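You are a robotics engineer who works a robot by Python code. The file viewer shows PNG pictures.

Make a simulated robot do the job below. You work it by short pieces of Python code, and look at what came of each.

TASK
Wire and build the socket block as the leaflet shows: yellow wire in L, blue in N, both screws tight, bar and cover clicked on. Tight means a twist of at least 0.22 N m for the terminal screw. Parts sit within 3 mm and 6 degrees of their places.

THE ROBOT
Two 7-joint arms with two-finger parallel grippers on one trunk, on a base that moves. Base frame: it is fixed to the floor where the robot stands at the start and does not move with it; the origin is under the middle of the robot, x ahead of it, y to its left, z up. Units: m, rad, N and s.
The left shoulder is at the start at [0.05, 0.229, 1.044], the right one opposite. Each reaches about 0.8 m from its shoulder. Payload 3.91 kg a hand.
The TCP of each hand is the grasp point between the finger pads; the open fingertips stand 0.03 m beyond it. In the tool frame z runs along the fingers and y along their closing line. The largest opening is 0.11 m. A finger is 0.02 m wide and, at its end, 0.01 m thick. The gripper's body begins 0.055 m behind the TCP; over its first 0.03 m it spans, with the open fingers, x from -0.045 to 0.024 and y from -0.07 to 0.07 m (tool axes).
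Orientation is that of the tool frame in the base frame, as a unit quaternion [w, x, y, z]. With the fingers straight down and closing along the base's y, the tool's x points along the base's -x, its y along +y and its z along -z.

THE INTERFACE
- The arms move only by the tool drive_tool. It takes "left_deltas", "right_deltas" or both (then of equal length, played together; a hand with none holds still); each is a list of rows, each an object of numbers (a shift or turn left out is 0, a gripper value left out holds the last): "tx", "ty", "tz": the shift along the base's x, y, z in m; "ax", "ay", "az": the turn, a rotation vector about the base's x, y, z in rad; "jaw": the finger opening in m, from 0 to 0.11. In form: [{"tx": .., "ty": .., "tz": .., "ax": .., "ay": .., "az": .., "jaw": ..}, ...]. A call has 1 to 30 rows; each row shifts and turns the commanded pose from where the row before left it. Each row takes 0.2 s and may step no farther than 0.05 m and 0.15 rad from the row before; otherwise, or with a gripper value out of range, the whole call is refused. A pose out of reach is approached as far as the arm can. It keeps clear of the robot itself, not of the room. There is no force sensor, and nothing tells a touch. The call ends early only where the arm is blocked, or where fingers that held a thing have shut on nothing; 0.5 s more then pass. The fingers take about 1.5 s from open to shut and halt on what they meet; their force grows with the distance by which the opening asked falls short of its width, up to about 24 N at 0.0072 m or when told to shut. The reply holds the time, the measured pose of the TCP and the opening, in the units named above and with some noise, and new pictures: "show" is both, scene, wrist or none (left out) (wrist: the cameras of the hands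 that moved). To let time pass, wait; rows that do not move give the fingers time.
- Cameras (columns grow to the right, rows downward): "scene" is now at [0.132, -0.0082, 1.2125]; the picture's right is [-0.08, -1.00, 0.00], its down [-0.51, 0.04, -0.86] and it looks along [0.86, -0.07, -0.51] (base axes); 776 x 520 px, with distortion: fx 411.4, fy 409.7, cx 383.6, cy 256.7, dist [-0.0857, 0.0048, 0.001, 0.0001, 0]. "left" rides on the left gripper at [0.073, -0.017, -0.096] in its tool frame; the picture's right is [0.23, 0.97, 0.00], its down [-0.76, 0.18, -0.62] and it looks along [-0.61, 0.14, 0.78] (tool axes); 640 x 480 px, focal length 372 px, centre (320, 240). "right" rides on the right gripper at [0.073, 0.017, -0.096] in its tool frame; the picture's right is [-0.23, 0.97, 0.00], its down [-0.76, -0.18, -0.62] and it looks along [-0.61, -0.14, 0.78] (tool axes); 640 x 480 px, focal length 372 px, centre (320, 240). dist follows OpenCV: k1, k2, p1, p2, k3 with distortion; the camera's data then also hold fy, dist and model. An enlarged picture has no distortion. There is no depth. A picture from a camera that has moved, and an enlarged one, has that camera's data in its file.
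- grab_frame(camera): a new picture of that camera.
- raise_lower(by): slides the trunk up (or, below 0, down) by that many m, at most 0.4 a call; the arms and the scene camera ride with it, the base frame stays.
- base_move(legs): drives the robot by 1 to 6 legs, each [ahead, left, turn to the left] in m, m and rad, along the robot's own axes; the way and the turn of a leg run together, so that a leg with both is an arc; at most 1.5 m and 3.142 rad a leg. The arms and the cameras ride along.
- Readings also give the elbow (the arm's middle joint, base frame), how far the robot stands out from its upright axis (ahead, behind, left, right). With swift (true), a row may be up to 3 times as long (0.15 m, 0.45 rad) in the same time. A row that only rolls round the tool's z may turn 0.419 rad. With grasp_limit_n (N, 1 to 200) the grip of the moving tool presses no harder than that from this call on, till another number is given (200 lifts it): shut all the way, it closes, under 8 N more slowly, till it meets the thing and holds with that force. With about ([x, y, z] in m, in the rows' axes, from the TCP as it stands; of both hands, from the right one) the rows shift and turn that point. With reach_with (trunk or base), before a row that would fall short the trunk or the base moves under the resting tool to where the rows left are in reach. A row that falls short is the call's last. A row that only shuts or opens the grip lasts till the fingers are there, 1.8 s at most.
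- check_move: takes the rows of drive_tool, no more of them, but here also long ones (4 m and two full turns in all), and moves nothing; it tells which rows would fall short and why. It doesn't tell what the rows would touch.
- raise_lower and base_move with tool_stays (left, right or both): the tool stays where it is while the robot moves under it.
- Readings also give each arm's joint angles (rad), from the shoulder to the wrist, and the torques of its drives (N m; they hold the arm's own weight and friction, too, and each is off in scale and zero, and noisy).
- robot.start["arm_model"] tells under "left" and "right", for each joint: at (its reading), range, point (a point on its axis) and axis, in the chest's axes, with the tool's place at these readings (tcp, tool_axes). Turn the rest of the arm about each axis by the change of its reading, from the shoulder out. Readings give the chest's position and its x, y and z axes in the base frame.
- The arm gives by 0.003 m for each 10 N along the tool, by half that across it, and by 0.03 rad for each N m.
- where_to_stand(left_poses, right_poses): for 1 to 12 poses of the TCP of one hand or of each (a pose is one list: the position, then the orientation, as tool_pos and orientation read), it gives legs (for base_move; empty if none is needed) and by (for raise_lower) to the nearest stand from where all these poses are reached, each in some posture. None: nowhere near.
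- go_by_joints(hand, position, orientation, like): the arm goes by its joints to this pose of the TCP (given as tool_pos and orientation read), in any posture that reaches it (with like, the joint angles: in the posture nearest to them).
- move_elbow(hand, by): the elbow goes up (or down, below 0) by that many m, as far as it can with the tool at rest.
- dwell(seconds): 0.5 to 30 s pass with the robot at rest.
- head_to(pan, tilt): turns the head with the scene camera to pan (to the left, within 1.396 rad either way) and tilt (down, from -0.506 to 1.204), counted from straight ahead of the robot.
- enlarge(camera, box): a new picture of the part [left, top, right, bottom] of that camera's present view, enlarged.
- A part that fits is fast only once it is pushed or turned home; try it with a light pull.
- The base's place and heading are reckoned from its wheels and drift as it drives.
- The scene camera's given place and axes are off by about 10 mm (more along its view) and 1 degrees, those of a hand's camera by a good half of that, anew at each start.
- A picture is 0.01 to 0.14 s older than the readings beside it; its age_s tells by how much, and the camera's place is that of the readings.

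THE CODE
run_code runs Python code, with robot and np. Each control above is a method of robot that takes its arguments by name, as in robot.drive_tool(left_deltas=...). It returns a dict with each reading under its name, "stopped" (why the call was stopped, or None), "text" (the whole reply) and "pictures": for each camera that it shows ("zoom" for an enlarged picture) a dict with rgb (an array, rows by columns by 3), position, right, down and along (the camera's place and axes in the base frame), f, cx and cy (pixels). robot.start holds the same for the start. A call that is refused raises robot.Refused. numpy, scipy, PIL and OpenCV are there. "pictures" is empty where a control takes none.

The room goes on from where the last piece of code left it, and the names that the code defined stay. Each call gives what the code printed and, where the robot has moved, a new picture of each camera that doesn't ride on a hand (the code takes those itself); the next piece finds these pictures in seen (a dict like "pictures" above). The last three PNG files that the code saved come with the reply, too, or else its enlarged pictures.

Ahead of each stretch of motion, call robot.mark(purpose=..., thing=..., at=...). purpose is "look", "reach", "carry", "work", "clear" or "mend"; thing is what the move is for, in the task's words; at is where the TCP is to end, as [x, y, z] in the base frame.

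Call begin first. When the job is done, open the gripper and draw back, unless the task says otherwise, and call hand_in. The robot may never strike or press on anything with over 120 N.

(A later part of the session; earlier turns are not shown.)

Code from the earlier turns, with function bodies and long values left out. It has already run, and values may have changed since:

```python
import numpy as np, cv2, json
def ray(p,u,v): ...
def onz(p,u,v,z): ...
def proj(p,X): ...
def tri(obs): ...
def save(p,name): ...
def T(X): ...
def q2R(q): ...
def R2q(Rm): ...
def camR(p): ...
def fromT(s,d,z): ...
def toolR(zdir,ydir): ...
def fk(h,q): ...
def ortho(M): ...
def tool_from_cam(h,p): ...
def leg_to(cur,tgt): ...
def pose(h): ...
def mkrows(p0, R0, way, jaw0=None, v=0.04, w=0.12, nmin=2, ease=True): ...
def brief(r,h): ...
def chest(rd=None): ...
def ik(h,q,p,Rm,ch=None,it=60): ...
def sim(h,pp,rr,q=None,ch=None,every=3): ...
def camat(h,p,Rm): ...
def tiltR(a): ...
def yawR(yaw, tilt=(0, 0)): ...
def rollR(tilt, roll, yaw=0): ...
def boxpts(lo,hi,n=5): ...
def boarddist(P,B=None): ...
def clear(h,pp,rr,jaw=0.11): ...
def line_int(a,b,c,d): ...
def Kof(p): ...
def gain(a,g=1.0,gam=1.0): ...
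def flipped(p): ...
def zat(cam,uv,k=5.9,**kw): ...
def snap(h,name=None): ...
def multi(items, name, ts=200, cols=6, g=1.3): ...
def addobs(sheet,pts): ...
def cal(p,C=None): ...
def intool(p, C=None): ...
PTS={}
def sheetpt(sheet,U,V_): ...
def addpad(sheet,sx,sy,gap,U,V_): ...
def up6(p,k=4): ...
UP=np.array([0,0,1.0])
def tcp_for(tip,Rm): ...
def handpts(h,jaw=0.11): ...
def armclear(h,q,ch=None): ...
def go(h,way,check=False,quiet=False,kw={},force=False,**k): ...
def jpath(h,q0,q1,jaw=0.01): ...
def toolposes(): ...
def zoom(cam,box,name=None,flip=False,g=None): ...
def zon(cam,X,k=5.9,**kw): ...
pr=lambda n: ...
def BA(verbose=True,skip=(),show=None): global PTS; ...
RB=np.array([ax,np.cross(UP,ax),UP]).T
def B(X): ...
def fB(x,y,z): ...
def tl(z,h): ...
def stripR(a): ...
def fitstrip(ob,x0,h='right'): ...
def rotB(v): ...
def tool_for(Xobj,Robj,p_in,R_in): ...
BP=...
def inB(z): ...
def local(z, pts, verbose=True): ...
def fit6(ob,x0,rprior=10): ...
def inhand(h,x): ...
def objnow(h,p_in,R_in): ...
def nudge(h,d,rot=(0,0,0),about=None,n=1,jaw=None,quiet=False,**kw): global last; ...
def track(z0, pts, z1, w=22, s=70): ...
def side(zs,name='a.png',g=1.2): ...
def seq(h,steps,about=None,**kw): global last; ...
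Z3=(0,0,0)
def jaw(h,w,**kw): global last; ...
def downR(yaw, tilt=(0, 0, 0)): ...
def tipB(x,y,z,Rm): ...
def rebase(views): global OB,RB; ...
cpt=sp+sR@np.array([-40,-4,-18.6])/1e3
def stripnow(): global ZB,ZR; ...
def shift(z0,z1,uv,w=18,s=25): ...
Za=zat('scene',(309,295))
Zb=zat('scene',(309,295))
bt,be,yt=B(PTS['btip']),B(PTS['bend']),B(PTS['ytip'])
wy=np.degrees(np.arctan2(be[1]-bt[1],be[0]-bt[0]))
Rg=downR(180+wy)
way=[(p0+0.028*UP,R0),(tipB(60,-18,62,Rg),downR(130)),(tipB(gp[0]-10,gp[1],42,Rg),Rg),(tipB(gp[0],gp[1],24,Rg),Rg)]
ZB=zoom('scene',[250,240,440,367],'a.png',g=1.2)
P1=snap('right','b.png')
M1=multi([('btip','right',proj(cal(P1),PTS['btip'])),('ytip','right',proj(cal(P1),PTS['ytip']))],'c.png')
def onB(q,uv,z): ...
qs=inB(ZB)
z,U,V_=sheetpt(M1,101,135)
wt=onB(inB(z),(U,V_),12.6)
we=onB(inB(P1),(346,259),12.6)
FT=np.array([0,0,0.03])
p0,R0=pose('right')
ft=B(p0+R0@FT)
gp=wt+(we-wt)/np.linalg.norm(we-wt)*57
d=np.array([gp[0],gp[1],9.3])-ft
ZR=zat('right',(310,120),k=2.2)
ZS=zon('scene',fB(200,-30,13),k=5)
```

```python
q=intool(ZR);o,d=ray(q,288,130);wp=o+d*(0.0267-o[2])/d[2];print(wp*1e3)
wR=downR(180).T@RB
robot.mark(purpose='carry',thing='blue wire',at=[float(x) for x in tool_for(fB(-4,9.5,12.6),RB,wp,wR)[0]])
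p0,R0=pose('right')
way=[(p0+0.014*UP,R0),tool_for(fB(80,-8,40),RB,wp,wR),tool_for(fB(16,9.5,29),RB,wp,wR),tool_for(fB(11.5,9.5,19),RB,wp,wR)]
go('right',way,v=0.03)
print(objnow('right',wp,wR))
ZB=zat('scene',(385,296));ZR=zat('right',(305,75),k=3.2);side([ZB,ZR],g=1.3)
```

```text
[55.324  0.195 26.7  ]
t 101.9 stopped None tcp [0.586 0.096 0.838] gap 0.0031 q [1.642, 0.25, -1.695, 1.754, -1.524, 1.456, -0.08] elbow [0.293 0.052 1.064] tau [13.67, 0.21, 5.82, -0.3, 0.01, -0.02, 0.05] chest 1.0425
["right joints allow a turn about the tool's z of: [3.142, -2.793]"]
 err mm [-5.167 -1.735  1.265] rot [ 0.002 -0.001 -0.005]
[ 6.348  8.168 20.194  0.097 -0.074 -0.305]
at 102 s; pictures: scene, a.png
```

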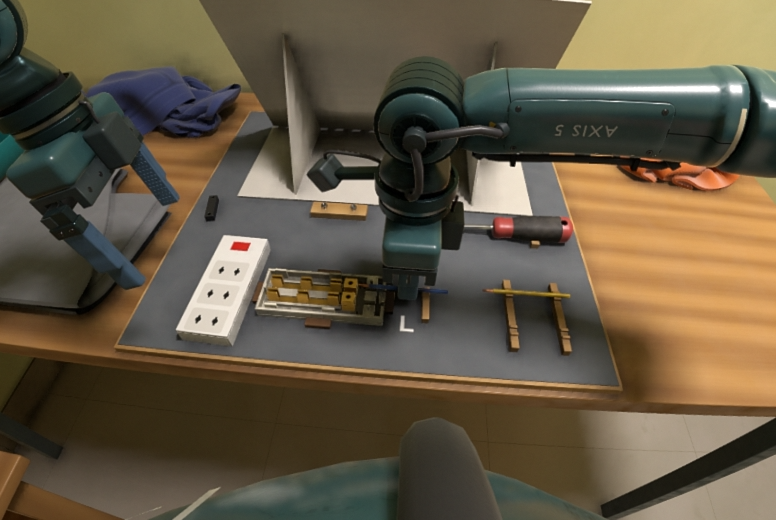

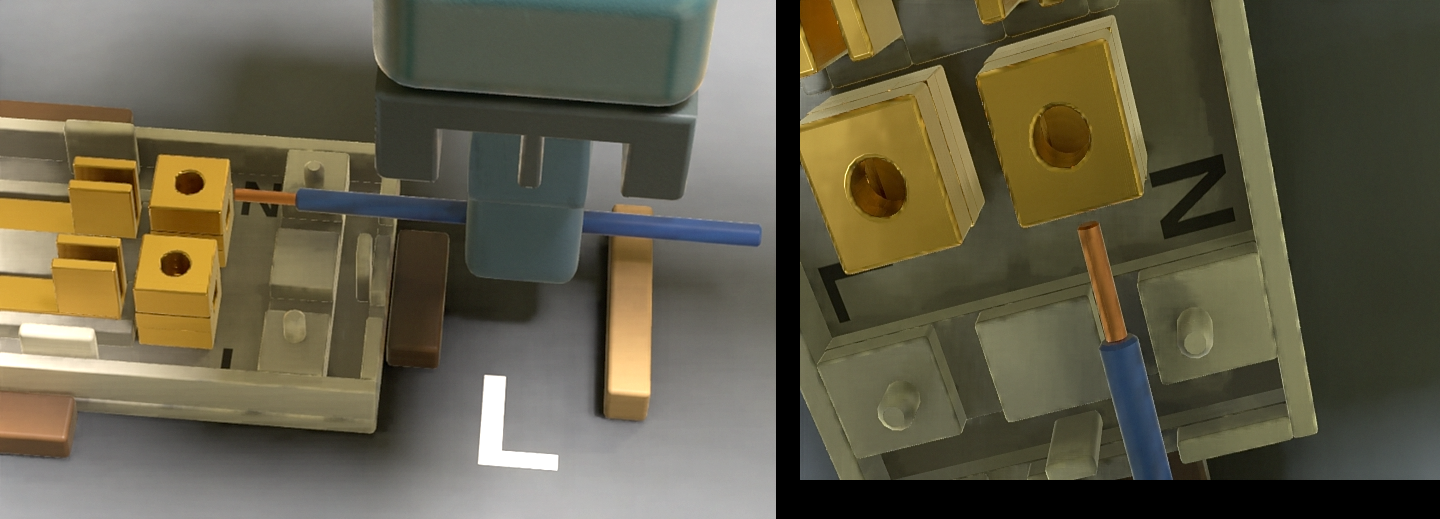

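```python
prS=dict(Nhole=(189,181),Lhole=(175,262),b_nr=(377,391),pegL=(294,317))
prR=dict(Nhole=(261,136),Lhole=(76,186),pegN=(395,342),b_fr=(519,433))
qs,qr=rebase([(ZB,prS),(ZR,prR)])
print('tip',tri([(qs,233,195),(qr,288,225)]),'ins',tri([(qs,298,199),(qr,319,342)]))
def onY(q,uv,y,ax=1):
    o,d=ray(q,*uv);return o+d*(y-o[ax])/d[ax]
tip=tri([(qs,233,195),(qr,288,225)])[0]
print('on wire',onB(qr,(352,479),tip[2]),'end',onY(qs,(760,236),tip[1]))
print('side hole L',[onY(qs,uv,7.2,0) for uv in((213,287),(213,304),(218,268),(217,285))])
print('slot',onB(qr,(293,294),14),onB(qr,(338,281),14),onB(qr,(377,437),14),'term',onB(qr,(222,229),23),onB(qr,(344,196),23))
save(gain(cv2.resize(ZB['rgb'][160:360,130:330],None,fx=3,fy=3,interpolation=cv2.INTER_CUBIC),1.6,0.8),'a.png')
```

```text
base moved [-2.05 -0.96  0.26]
scene shift [-0.62 -0.54  0.  ] res [-0.1 -0.4 -0.1 -0.4  0.1  1.9 -0.2 -1. ]
right shift [ 0.66  0.44 -0.95] res [-0.2  0.2  0.6  1.3 -0.  -2.8 -0.3  1.3]
tip (array([ 8.688,  9.316, 19.9  ]), [array([ 1.6, -0.6]), array([-1.9, -2.9])]) ins (array([21.074,  9.323, 20.014]), [array([ 0.9, -0.4]), array([-1.1, -1.5])])
on wire [37.614  8.944 19.9  ] end [109.08    9.316  18.503]
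side hole L [array([  7.2  , -11.614,  18.722]), array([  7.2  , -12.938,  15.098]), array([ 7.2  , -5.341, 16.031]), array([ 7.2  , -7.631, 13.726])]
slot [17.332  7.251 14.   ] [17.178 12.47  14.   ] [35.696 12.443 14.   ] term [ 7.103  3.247 23.   ] [ 7.06  15.951 23.   ]
at 102 s; pictures: a.png
```

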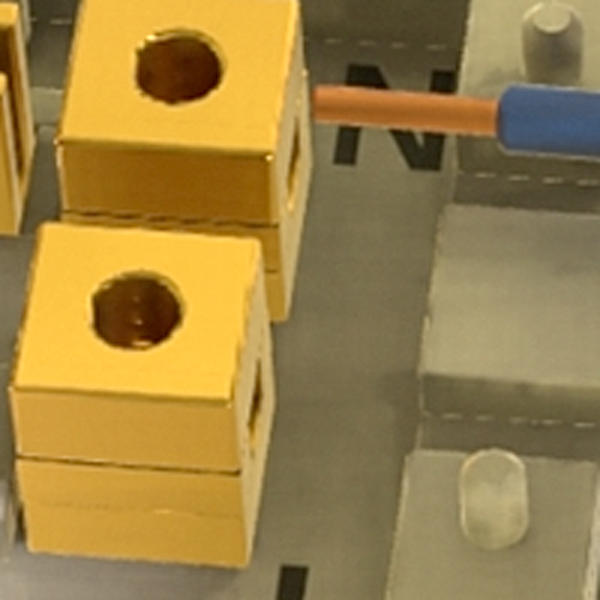

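```python
ZB0,ZR0=ZB,ZR
seq('right',[((1.4,0.25,-2),(0,0,0.4),1),((0,0,-5.0),Z3,3)],about=wp)
ZB=zat('scene',(385,296));ZR=zat('right',(305,75),k=3.2);side([ZB,ZR],g=1.3)
```

```text
t 102.9 gap 0.0031 tau [11.91, 0.3, 4.86, -0.67, -0.3, 0.06, 0.01]  []
at 103 s; pictures: scene, a.png
```

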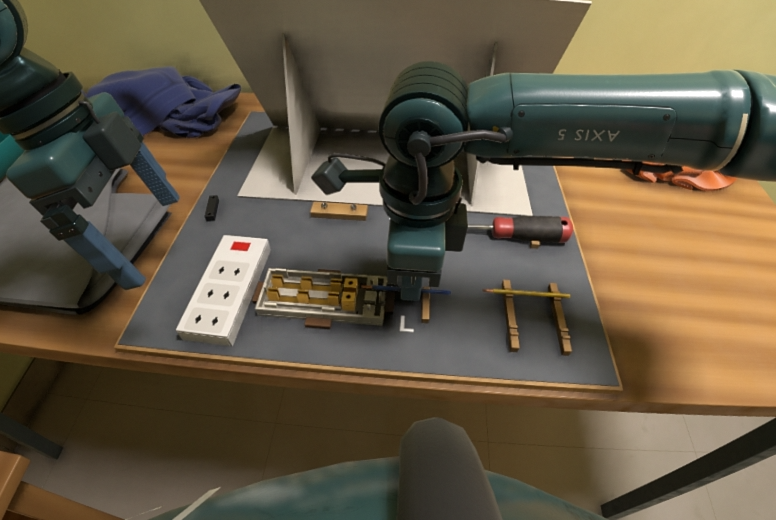

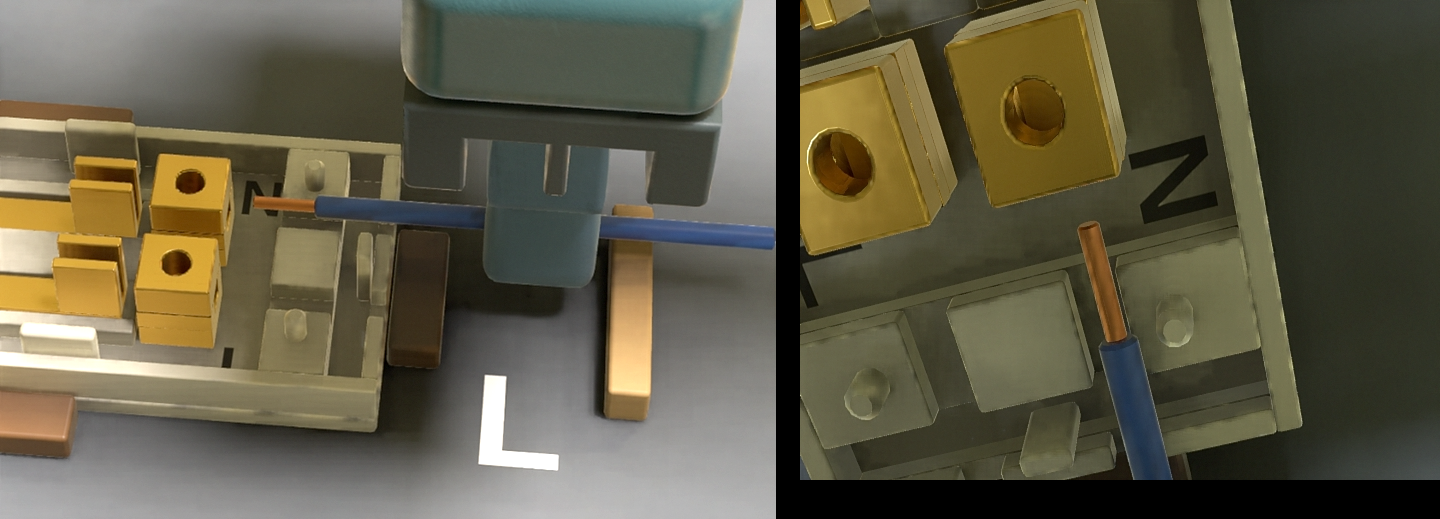

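```python
qs=local(ZB,track(ZB0,prS,ZB,w=14,s=20),False);qr=local(ZR,dict(Nhole=(232,110),Lhole=(41,162),pegN=(377,331),b_fr=(502,427)))
print('tip',tri([(qs,254,202),(qr,288,225)]),'ins',tri([(qs,317,206),(qr,319,342)]))
seq('right',[((-1.5,-1.7,1.0),Z3,2),((0,0,-1.0),Z3,1),(Z3,Z3,2)],about=wp)
ZB=zat('scene',(385,296));ZR=zat('right',(305,75),k=3.2);side([ZB,ZR],g=1.3)
```

```text
right shift [-1.59  0.09 -0.3 ] res [ 1.7  0.8 -0.7  0.5 -2.5 -3.6  1.3  2.1]
tip (array([12.04 , 10.893, 15.975]), [array([ 0.4, -0.1]), array([-0.4, -0.7])]) ins (array([24.256, 10.997, 15.993]), [array([ 0.4, -0.2]), array([-0.4, -0.6])])
t 104.0 gap 0.0031 tau [13.71, -0.45, 5.91, -0.57, 0.06, 0.01, -0.01]  []
at 104 s; pictures: scene, a.png
```

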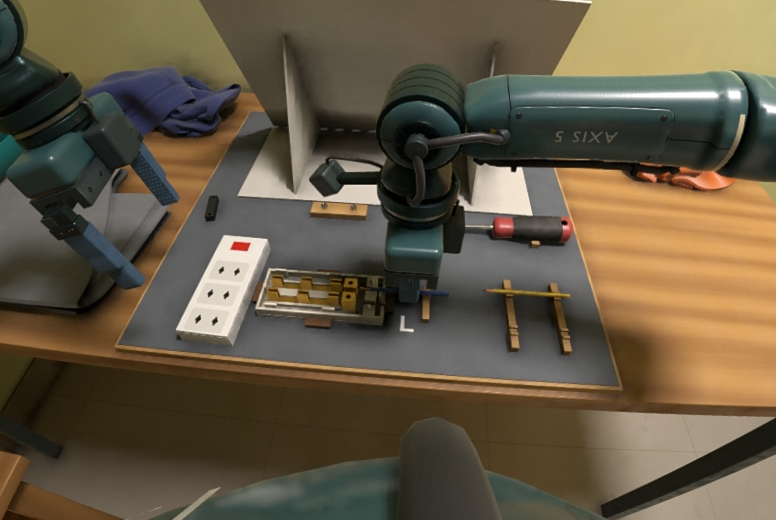

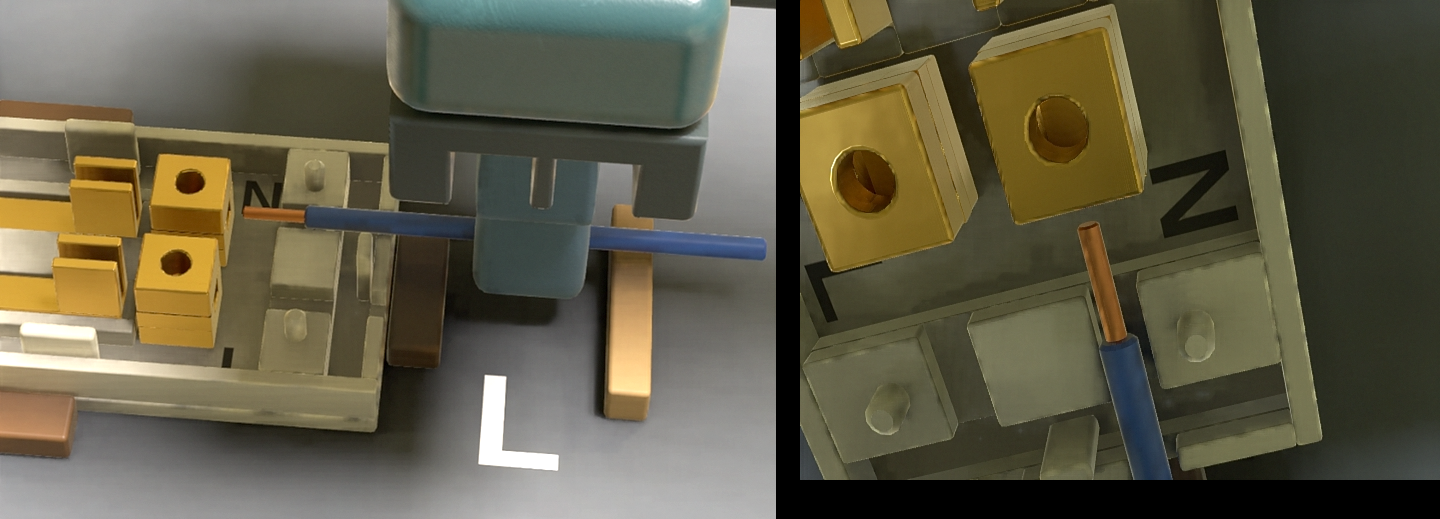

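```python
qs=local(ZB,track(ZB0,prS,ZB,w=14,s=20),False);prR=dict(Nhole=(256,130),Lhole=(64,179),pegN=(401,348),b_fr=(522,440));qr=local(ZR,prR);ZR0=ZR
tip=tri([(qs,244,212),(qr,288,225)])[0];print(tip)
robot.mark(purpose='work',thing='blue wire',at=[float(x) for x in tool_for(fB(-4.5,9.5,12.8),RB,wp,wR)[0]])
seq('right',[((0,9.6-tip[1],12.9-tip[2]),Z3,2),((3.5-tip[0],0,0),Z3,3)],about=wp)
ZB=zat('scene',(385,296));ZR=zat('right',(305,75),k=3.2);side([ZB,ZR],g=1.3)
```

```text
right shift [-0.57 -1.28 -0.56] res [ 2.  -0.6  0.   2.3 -4.4 -4.7  1.9  2.9]
[10.217  9.115 15.649]
t 105.4 gap 0.0031 tau [13.32, -0.46, 5.85, -0.66, 0.09, -0.01, 0.0]  []
at 105 s; pictures: scene, a.png
```

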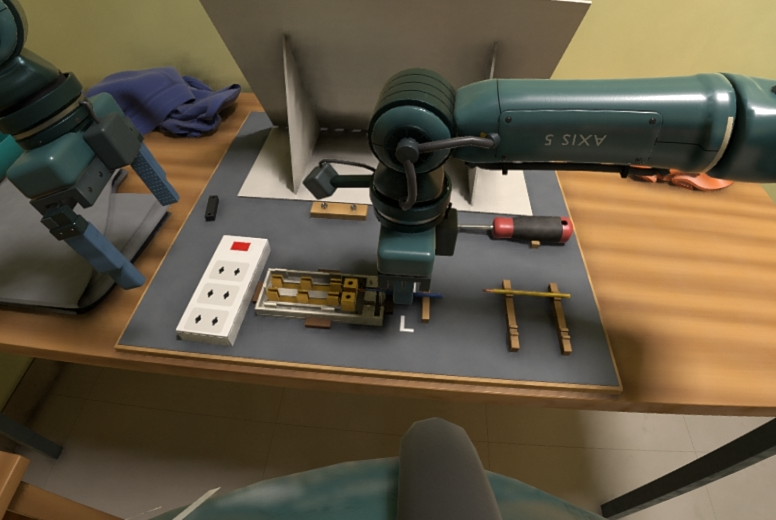

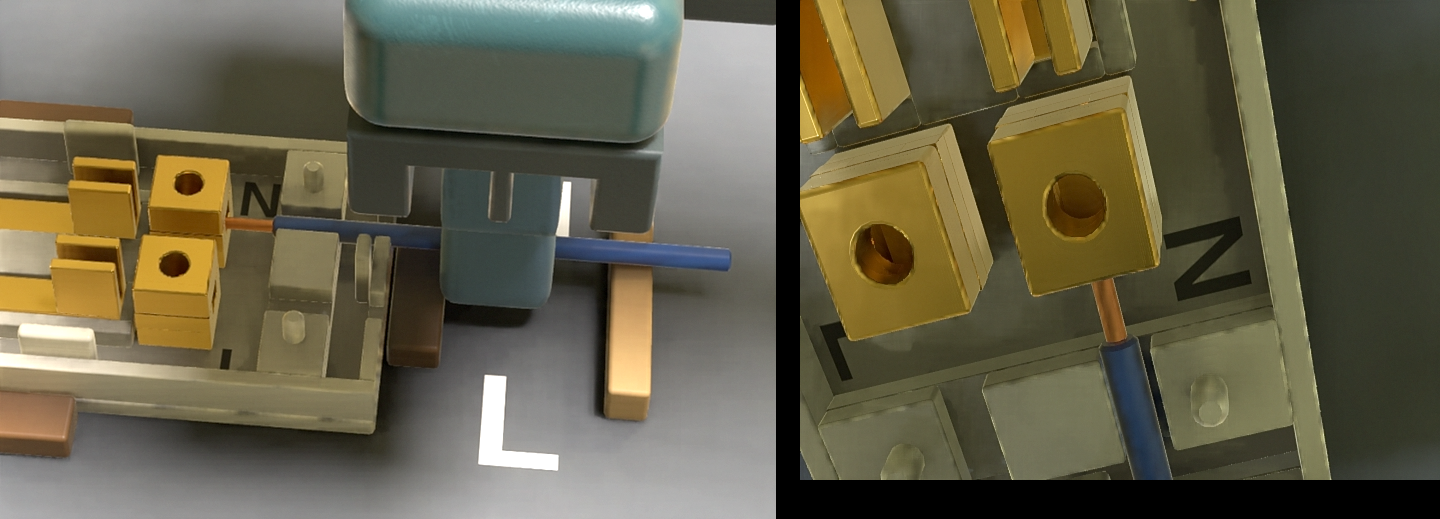

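```python
qs=local(ZB,track(ZB0,prS,ZB,w=14,s=20),False);print(onY(qs,(274,226),9.5),onY(qs,(729,260),9.5))
seq('right',[((-9.0,0.2,0),Z3,4),(Z3,Z3,1)],about=wp)
ZB=zat('scene',(385,296));ZR=zat('right',(305,75),k=3.2);side([ZB,ZR],g=1.3)
```

```text
[16.104  9.5   10.53 ] [104.28    9.5    10.039]
t 106.5 gap 0.0031 tau [12.51, -1.04, 5.2, -0.3, 0.11, -0.26, 0.01]  []
at 107 s; pictures: scene, a.png
```

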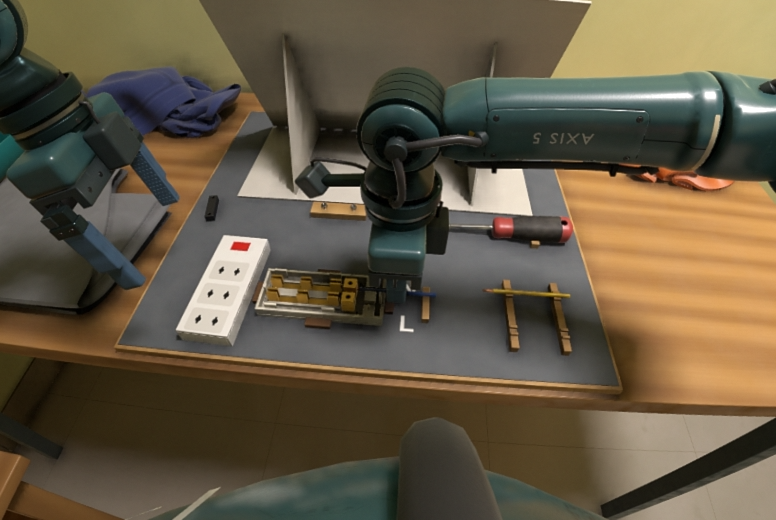

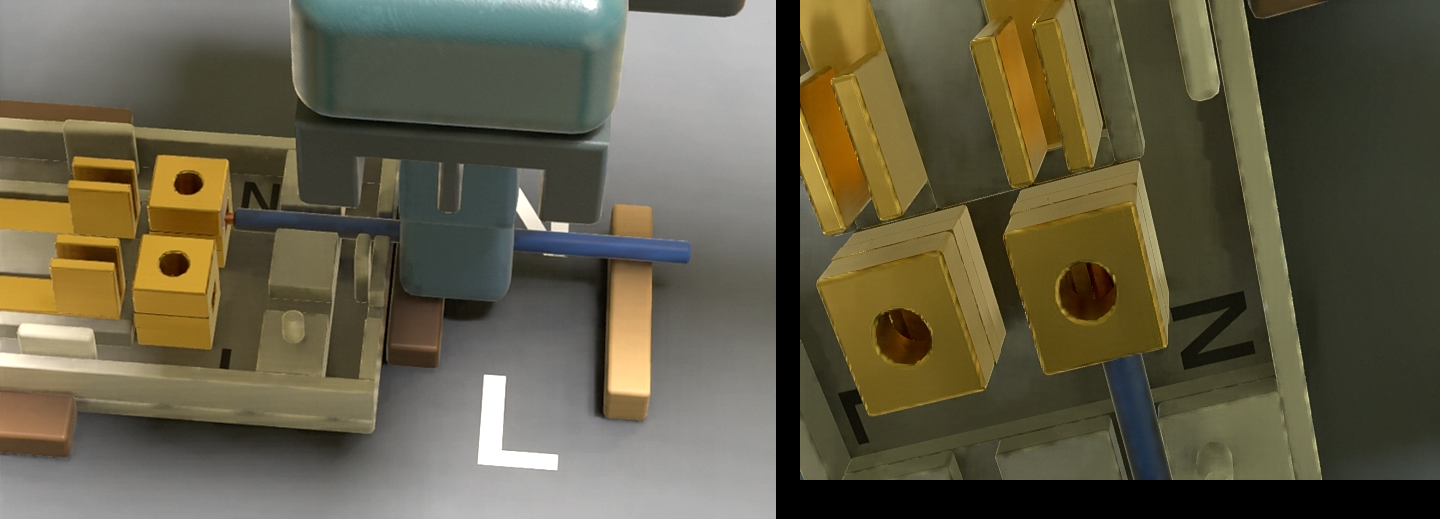

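```python
Za=ZB
seq('right',[((-1.3,0,-0.5),Z3,2),(Z3,Z3,1)],about=wp)
ZB=zat('scene',(385,296));print('end shift',shift(Za,ZB,(688,252)),'base',shift(Za,ZB,(174,263)))
robot.mark(purpose='clear',thing='blue wire',at=[float(x) for x in fB(52,9.5,60)])
if jaw('right',0.012)<0.009: last=robot.dwell(seconds=0.5);print(last['right_finger_gap'])
yt=B(PTS['ytip']);Rg=downR(180-0.15);p0,R0=pose('right');gp=yt+[56,0,0]
robot.mark(purpose='reach',thing='yellow wire',at=[float(x) for x in tipB(gp[0],gp[1],9,Rg)])
go('right',[(p0+0.016*UP,R0),(tipB(130,gp[1]-3,36,Rg),Rg,0.015),(tipB(gp[0],gp[1],23,Rg),Rg)],v=0.035)
ZB=zat('scene',(385,296));ZR=zat('right',(320,150),k=2.0);side([ZB,ZR],g=1.3)
```

```text
t 107.2 gap 0.0031 tau [12.68, -2.12, 5.56, -0.58, 0.14, -0.65, 0.0]  []
end shift (array([-8.8,  0.2]), 0.97) base (array([-0.6, -0.2]), 0.99)
t 107.8 gap 0.0126 
t 109.5 stopped None tcp [0.445 0.107 0.84 ] gap 0.0152 q [1.656, 0.688, -1.714, 1.962, -1.546, 1.466, -0.321] elbow [0.167 0.001 1.064] tau [13.14, -0.46, 5.63, -0.2, 0.17, 0.07, 0.05] chest 1.0444
["right joints allow a turn about the tool's z of: [3.316, -2.618]"]
 err mm [ 0.148 -1.084 -3.695] rot [ 0.001 -0.002  0.005]
at 109 s; pictures: scene, a.png
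```

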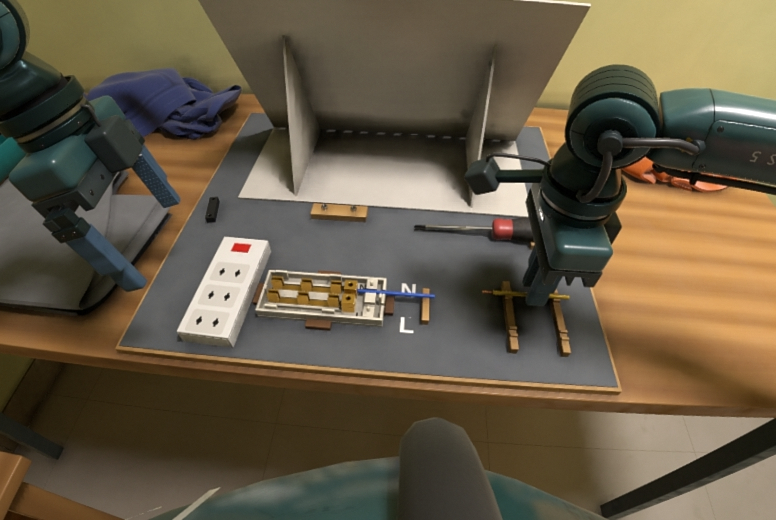

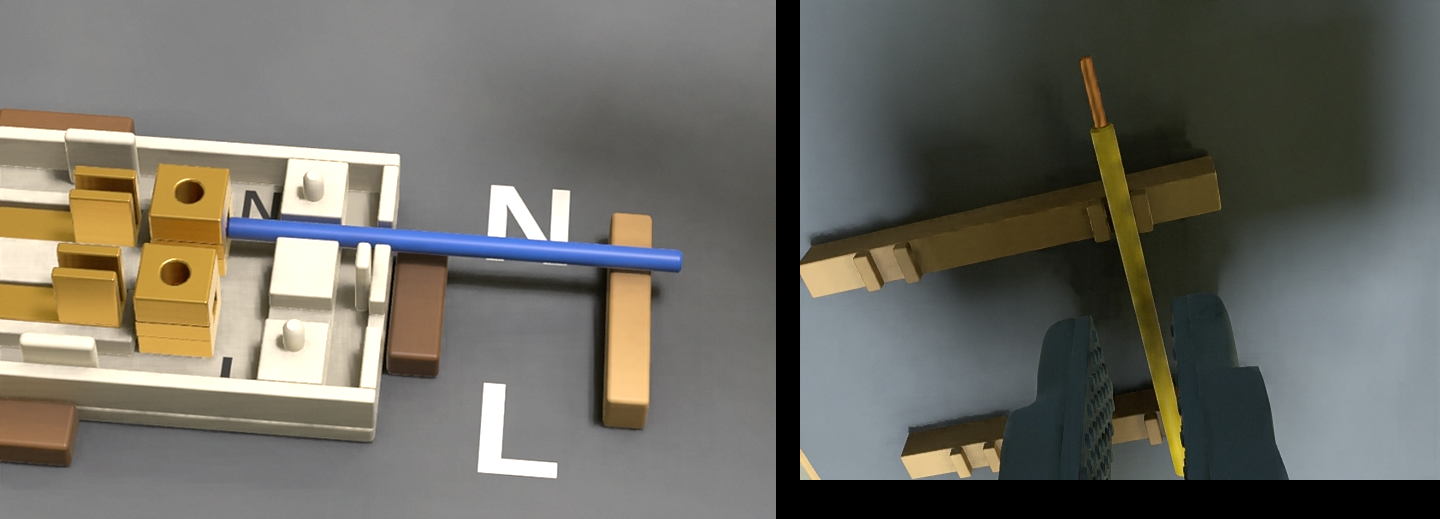

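```python
q=intool(ZR)
for zz in (0.034,0.037,0.040):
    a=onB(q,(287,58),zz);b=onB(q,(383,476),zz);c1=onB(q,(76,292),zz);c2=onB(q,(302,241),zz);print(zz,a*1e3,b*1e3,np.linalg.norm(c1-c2)*1e3)
p0,R0=pose('right');ft=B(p0+R0@FT);wt=onB(inB(ZR),(287,58),12.6);print(ft,wt)
d=np.array([wt[0]+56,wt[1],8.8])-ft
seq('right',[(d*[1,1,0.3],Z3,1),(d*[0,0,0.7],Z3,2)])
g=jaw('right',0.0)
ZR=zat('right',(305,75),k=3.2);ZS=zon('scene',fB(200,20,13),k=5.9);side([ZS,ZR],g=1.5)
print(B(pose('right')[0]+R0@FT))
```

```text
0.034 [56.529  2.959 34.   ] [-42.562   1.746  34.   ] 48.84862839225149
0.037 [55.935  2.678 37.   ] [-45.297   1.44   37.   ] 49.90412793294125
0.04 [55.341  2.398 40.   ] [-48.032   1.133  40.   ] 50.95962747363099
[206.3    19.375  19.305] [150.293  21.966  12.6  ]
t 110.4 gap 0.0152 tau [12.8, -1.19, 5.53, -0.62, 0.04, -0.04, 0.04]  []
t 111.0 gap 0.0033 
[206.449  21.284   9.812]
at 111 s; pictures: scene, a.png
```

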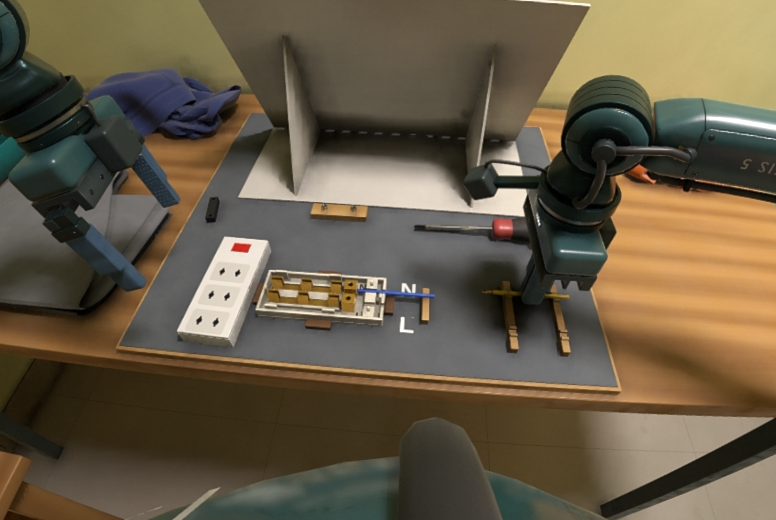

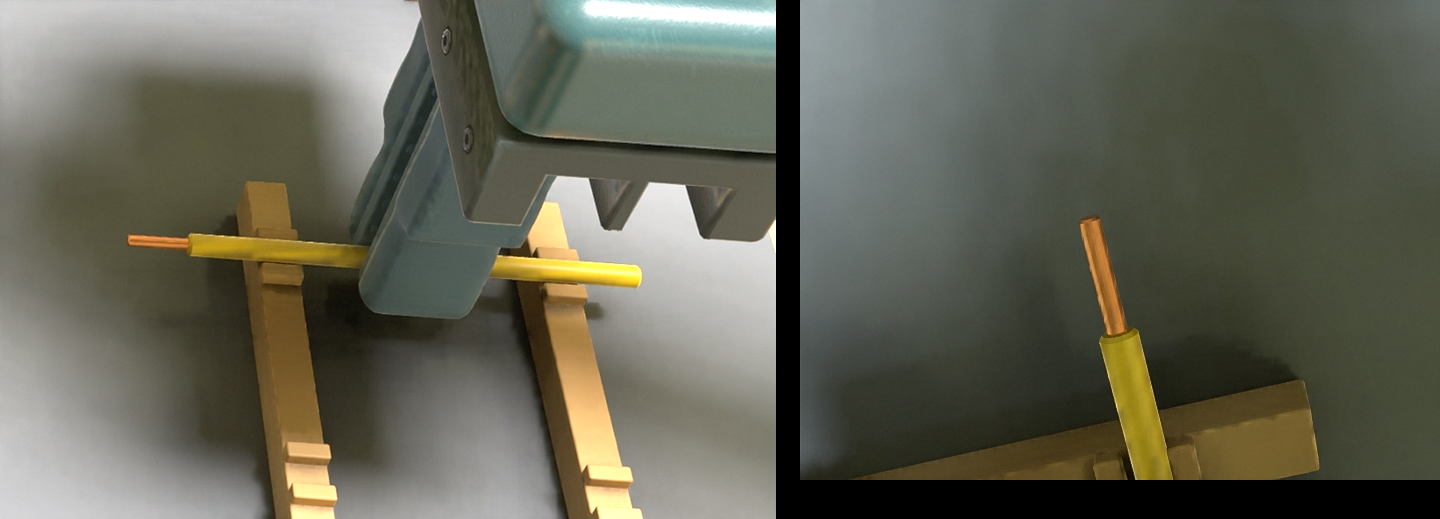

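```python
def go(h,way,check=False,kw={},settle=0,**k):
    global last
    p0,R0=pose(h);rows,pp,rr=mkrows(p0,R0,way,jaw0=-1,**k);rows+=[{'tx':0.0}]*settle
    t=robot.check_move(**{h+'_deltas':rows[:30]})['text']
    if check: print(len(rows),t);return pp,rr
    if 'every row is in reach' not in t: raise RuntimeError(t)
    for i in range(0,len(rows),30):
        last=robot.drive_tool(**{h+'_deltas':rows[i:i+30]},**kw)
        if last['stopped']: break
    p1,R1=pose(h)
    print('t',last['t'],last['stopped'] or '','gap',last[h+'_finger_gap'],'q',np.round(last[h+'_joint angles'],2),'tau',last[h+'_joint torques'],'err',np.round(RB.T@(p1-way[-1][0])*1e3,1),[l for l in last['text'].split('\n') if l.split(':')[0] not in robot.start and 'joints allow' not in l])
    return last
wp=onB(intool(ZR),(290,218),0.027);print(wp*1e3)
robot.mark(purpose='carry',thing='yellow wire',at=[float(x) for x in tool_for(fB(-4,-9.5,12.6),RB,wp,wR)[0]])
p0,R0=pose('right')
go('right',[(p0+0.014*UP,R0),tool_for(fB(90,0,36),RB,wp,wR),tool_for(fB(22,-9.5,29),RB,wp,wR),tool_for(fB(13,-9.5,19),RB,wp,wR)],v=0.028,settle=2)
ZB=zat('scene',(385,296));ZR=zat('right',(305,75),k=3.2);side([ZB,ZR],g=1.3)
```

```text
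[55.821  0.367 27.   ]
t 113.0  gap 0.0032 q [ 1.64  0.27 -1.7   1.83 -1.53  1.45 -0.04] tau [12.8, -0.67, 5.57, -1.03, 0.17, 0.04, 0.01] err [ 0.7  0.1 -2.1] []
at 113 s; pictures: scene, a.png
```

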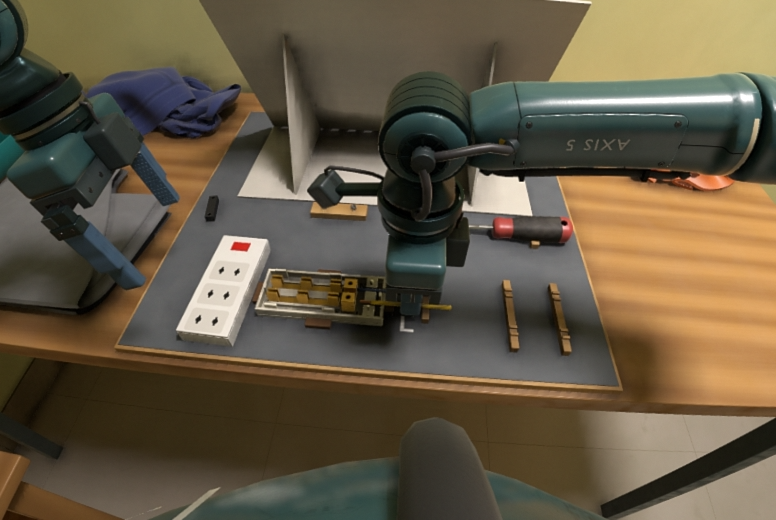

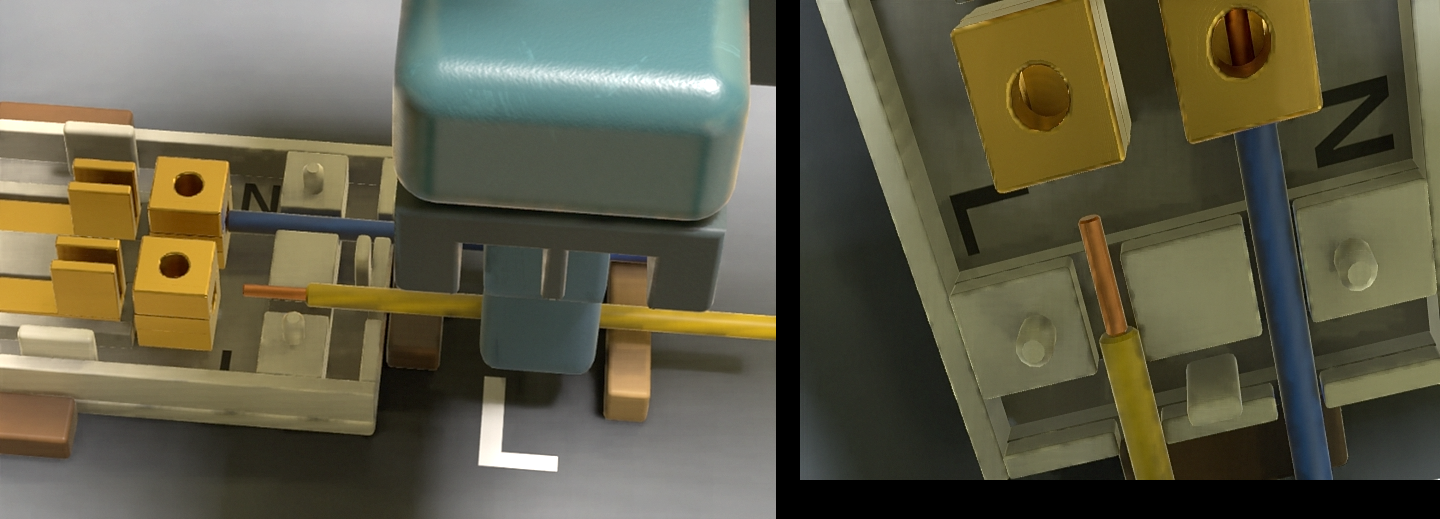

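```python
BP.update(pegN=(23.3,17.7,19.8),pegL=(23.3,-17.7,19.8))
qs=local(ZB,track(ZB0,prS,ZB,w=14,s=20),False);qr=local(ZR,dict(Nhole=(440,42),Lhole=(239,95),pegN=(561,275),pegL=(234,351)))
tip=tri([(qs,243,290),(qr,290,218)])[0];print(tip,onB(qr,(355,479),tip[2]),onY(qs,(775,327),tip[1]))
robot.mark(purpose='work',thing='yellow wire',at=[float(x) for x in tool_for(fB(-4.5,-9.5,12.8),RB,wp,wR)[0]])
seq('right',[((10.5-tip[0],-9.5-tip[1],-1),Z3,1),((0,0,13.8-tip[2]),Z3,2),((-7,0,0),Z3,3),(Z3,Z3,1)],about=wp)
ZB=zat('scene',(385,296));ZR=zat('right',(305,75),k=3.2);side([ZB,ZR],g=1.3)
```

```text
right shift [-1.07  0.82 -0.7 ] res [ 0.9  0.1  0.2  1.8  0.2 -2.5 -1.3  0.1]
[12.727 -8.743 14.998] [42.655 -8.943 14.998] [112.194  -8.743  15.414]
t 114.5 gap 0.0032 tau [13.2, -3.21, 7.18, -0.72, 0.08, -1.9, -0.01]  []
at 115 s; pictures: scene, a.png
```

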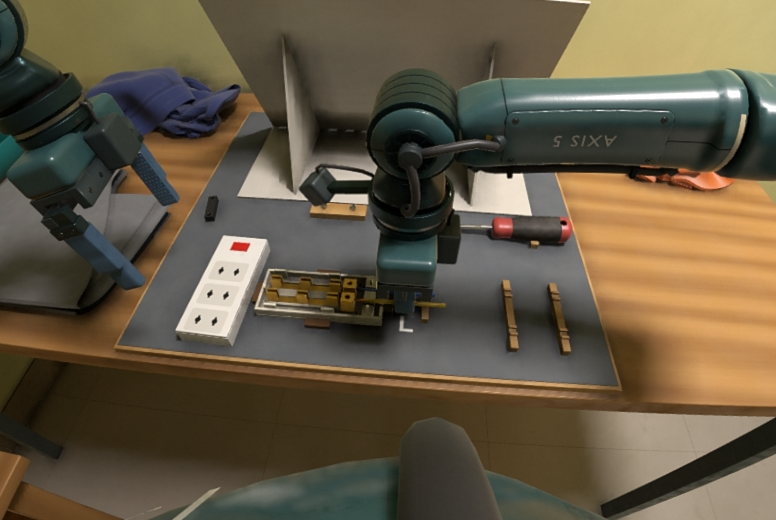

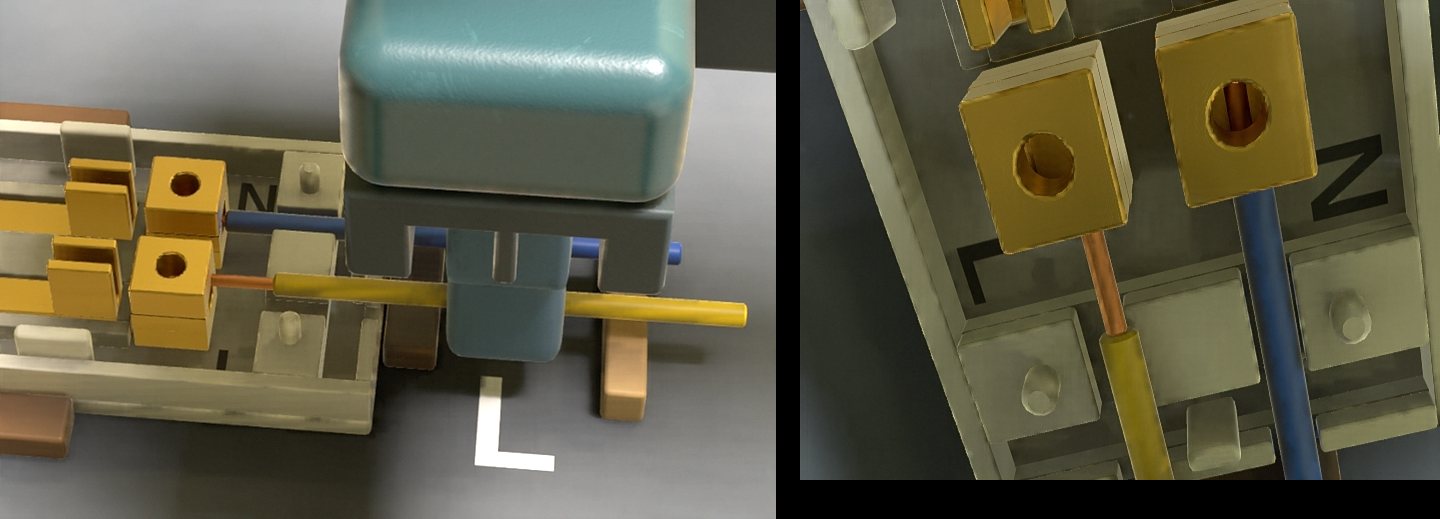

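```python
robot.mark(purpose='mend',thing='yellow wire',at=[float(x) for x in tool_for(fB(9,-9.5,12.8),RB,wp,wR)[0]])
ZR0=ZR;prR=dict(Nhole=(438,114),Lhole=(244,164),pegN=(554,329),pegL=(240,404))
def wirenow():
    global ZB,ZR
    ZB=zat('scene',(385,296));ZR=zat('right',(305,75),k=3.2)
    qs=local(ZB,track(ZB0,prS,ZB,w=14,s=20),False);qr=local(ZR,track(ZR0,prR,ZR,w=45,s=40),False)
    d,sc=shift(ZBw,ZB,(275,284),w=12,s=60)
    X=tri([(qs,275+d[0],284+d[1]),(qr,318,334)])[0]-[12.3,0,0]
    cp,cR=chest();x,Rx,_,_=fk('right',last['right_joint angles'])
    print('tip',np.round(X,2),sc,'cam',np.round(objnow('right',wp,wR),2),'tcp',np.round(B(last['right_tool_pos']+q2R(last['right_orientation'])@wp),1),'fk',np.round(B(cp+cR@(x+Rx@wp)),1));return X
ZBw=ZB;wirenow()
seq('right',[((6,0,0),Z3,2)],about=wp);wirenow()
last=robot.dwell(seconds=1.0);wirenow()
seq('right',[(Z3,Z3,2)]);wirenow()
seq('right',[(Z3,Z3,2)]);wirenow()
save(np.zeros((8,8,3),np.uint8),'a.png')
```

```text
tip [ 6.97 -7.64 15.79] 1.0 cam [ 6.72 -6.68 17.48 -0.03 -0.57 -0.15] tcp [ 7.4 -6.6 18.3] fk [ 7.3 -5.2 17.4]
t 115.3 gap 0.0032 tau [13.32, 0.17, 5.74, -0.36, 0.05, 0.06, 0.03]  []
tip [ 7.87 -8.48 17.71] 0.81 cam [10.19 -8.96 17.11  0.08 -0.11  0.02] tcp [ 9.4 -6.6 17.2] fk [10.2 -5.5 17.9]
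tip [ 8.04 -8.6  17.66] 0.81 cam [10.48 -8.86 17.12  0.08 -0.15 -0.  ] tcp [ 9.6 -6.5 17.3] fk [10.4 -5.6 17.9]
t 116.8 gap 0.0032 tau [13.47, -0.33, 5.62, -0.3, 0.09, -0.02, -0.01]  []
tip [ 8.04 -8.58 17.64] 0.81 cam [10.48 -8.87 17.12  0.08 -0.15 -0.  ] tcp [ 9.6 -6.5 17.3] fk [10.4 -5.6 17.9]
t 117.3 gap 0.0032 tau [13.13, -0.03, 5.56, -0.57, 0.1, 0.06, 0.0]  []
tip [ 8.04 -8.58 17.65] 0.81 cam [10.48 -8.88 17.12  0.08 -0.15 -0.  ] tcp [ 9.6 -6.6 17.2] fk [10.4 -5.6 17.9]
at 117 s; pictures: scene, a.png
```

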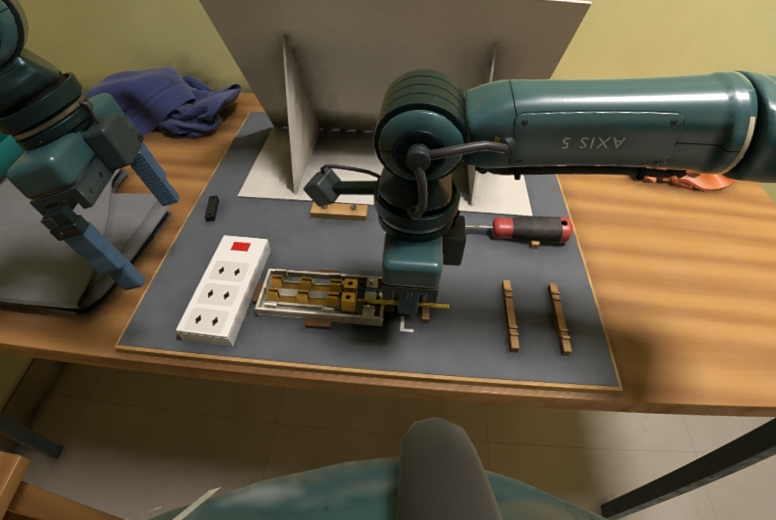

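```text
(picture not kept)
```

```python
def fkpose(h):
    cp,cR=chest();x,Rx,_,_=fk(h,last[h+'_joint angles']);return cp+cR@x,ortho(cR@Rx)
def fknow(h,pt):
    p,Rm=fkpose(h);return B(p+Rm@pt)
seq('right',[((1.0,-1.1,-1),Z3,1),((0,0,-4.2),Z3,3),(Z3,Z3,1)],about=wp);print(fknow('right',wp))
ZB=zat('scene',(385,296));ZR=zat('right',(305,75),k=3.2);side([ZB,ZR],g=1.3)
```

```text
t 118.5 gap 0.0032 tau [12.49, -0.02, 5.58, -0.4, 0.04, -0.12, 0.03]  []
[10.955 -6.81  12.54 ]
at 118 s; pictures: scene, a.png
```

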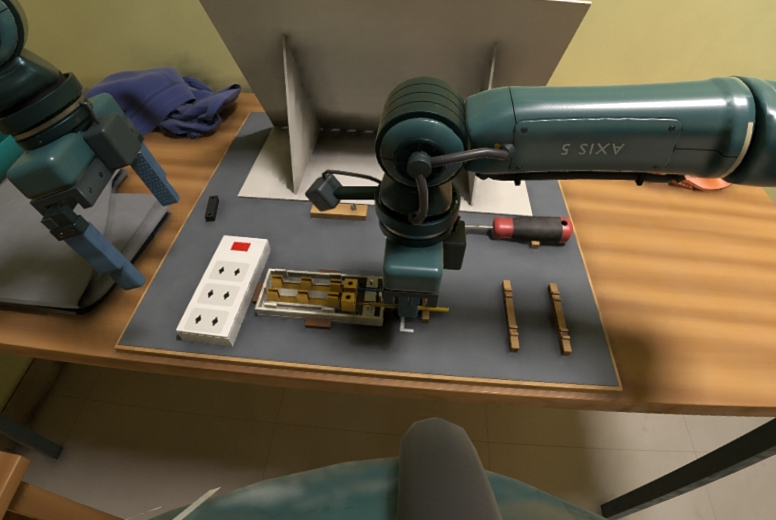

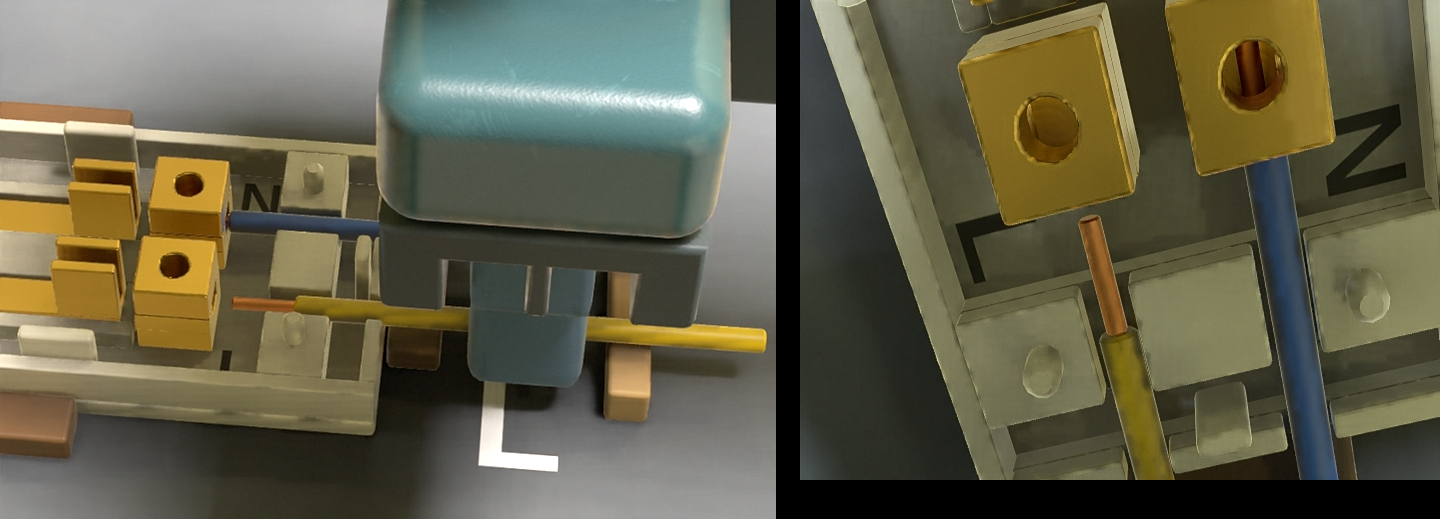

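```python
qs=local(ZB,track(ZB0,prS,ZB,w=14,s=20),False);qr=local(ZR,dict(Nhole=(451,74),Lhole=(247,128),pegN=(571,310),pegL=(240,386)),False)
tip=tri([(qs,232,303),(qr,290,218)])[0];print(tip)
robot.mark(purpose='work',thing='yellow wire',at=[float(x) for x in tool_for(fB(-4.5,-9.5,12.8),RB,wp,wR)[0]])
seq('right',[((-6,0,0),Z3,3)],about=wp);print(fknow('right',wp))
if abs(last['right_joint torques'][5])<0.6:
    seq('right',[((-5.0-tip[0]+6,0,0),Z3,4),(Z3,Z3,1)],about=wp);print(fknow('right',wp))
ZB=zat('scene',(385,296));ZR=zat('right',(305,75),k=3.2);side([ZB,ZR],g=1.3)
```

```text
[10.458 -9.066 10.853]
t 119.3 gap 0.0032 tau [13.5, -1.22, 5.87, -0.87, 0.1, -0.49, 0.0]  []
[ 7.51  -6.472 12.598]
t 120.4 gap 0.0032 tau [12.41, -0.75, 5.1, -0.4, 0.12, -0.13, 0.05]  []
[-3.358 -5.867 12.672]
at 120 s; pictures: scene, a.png
```

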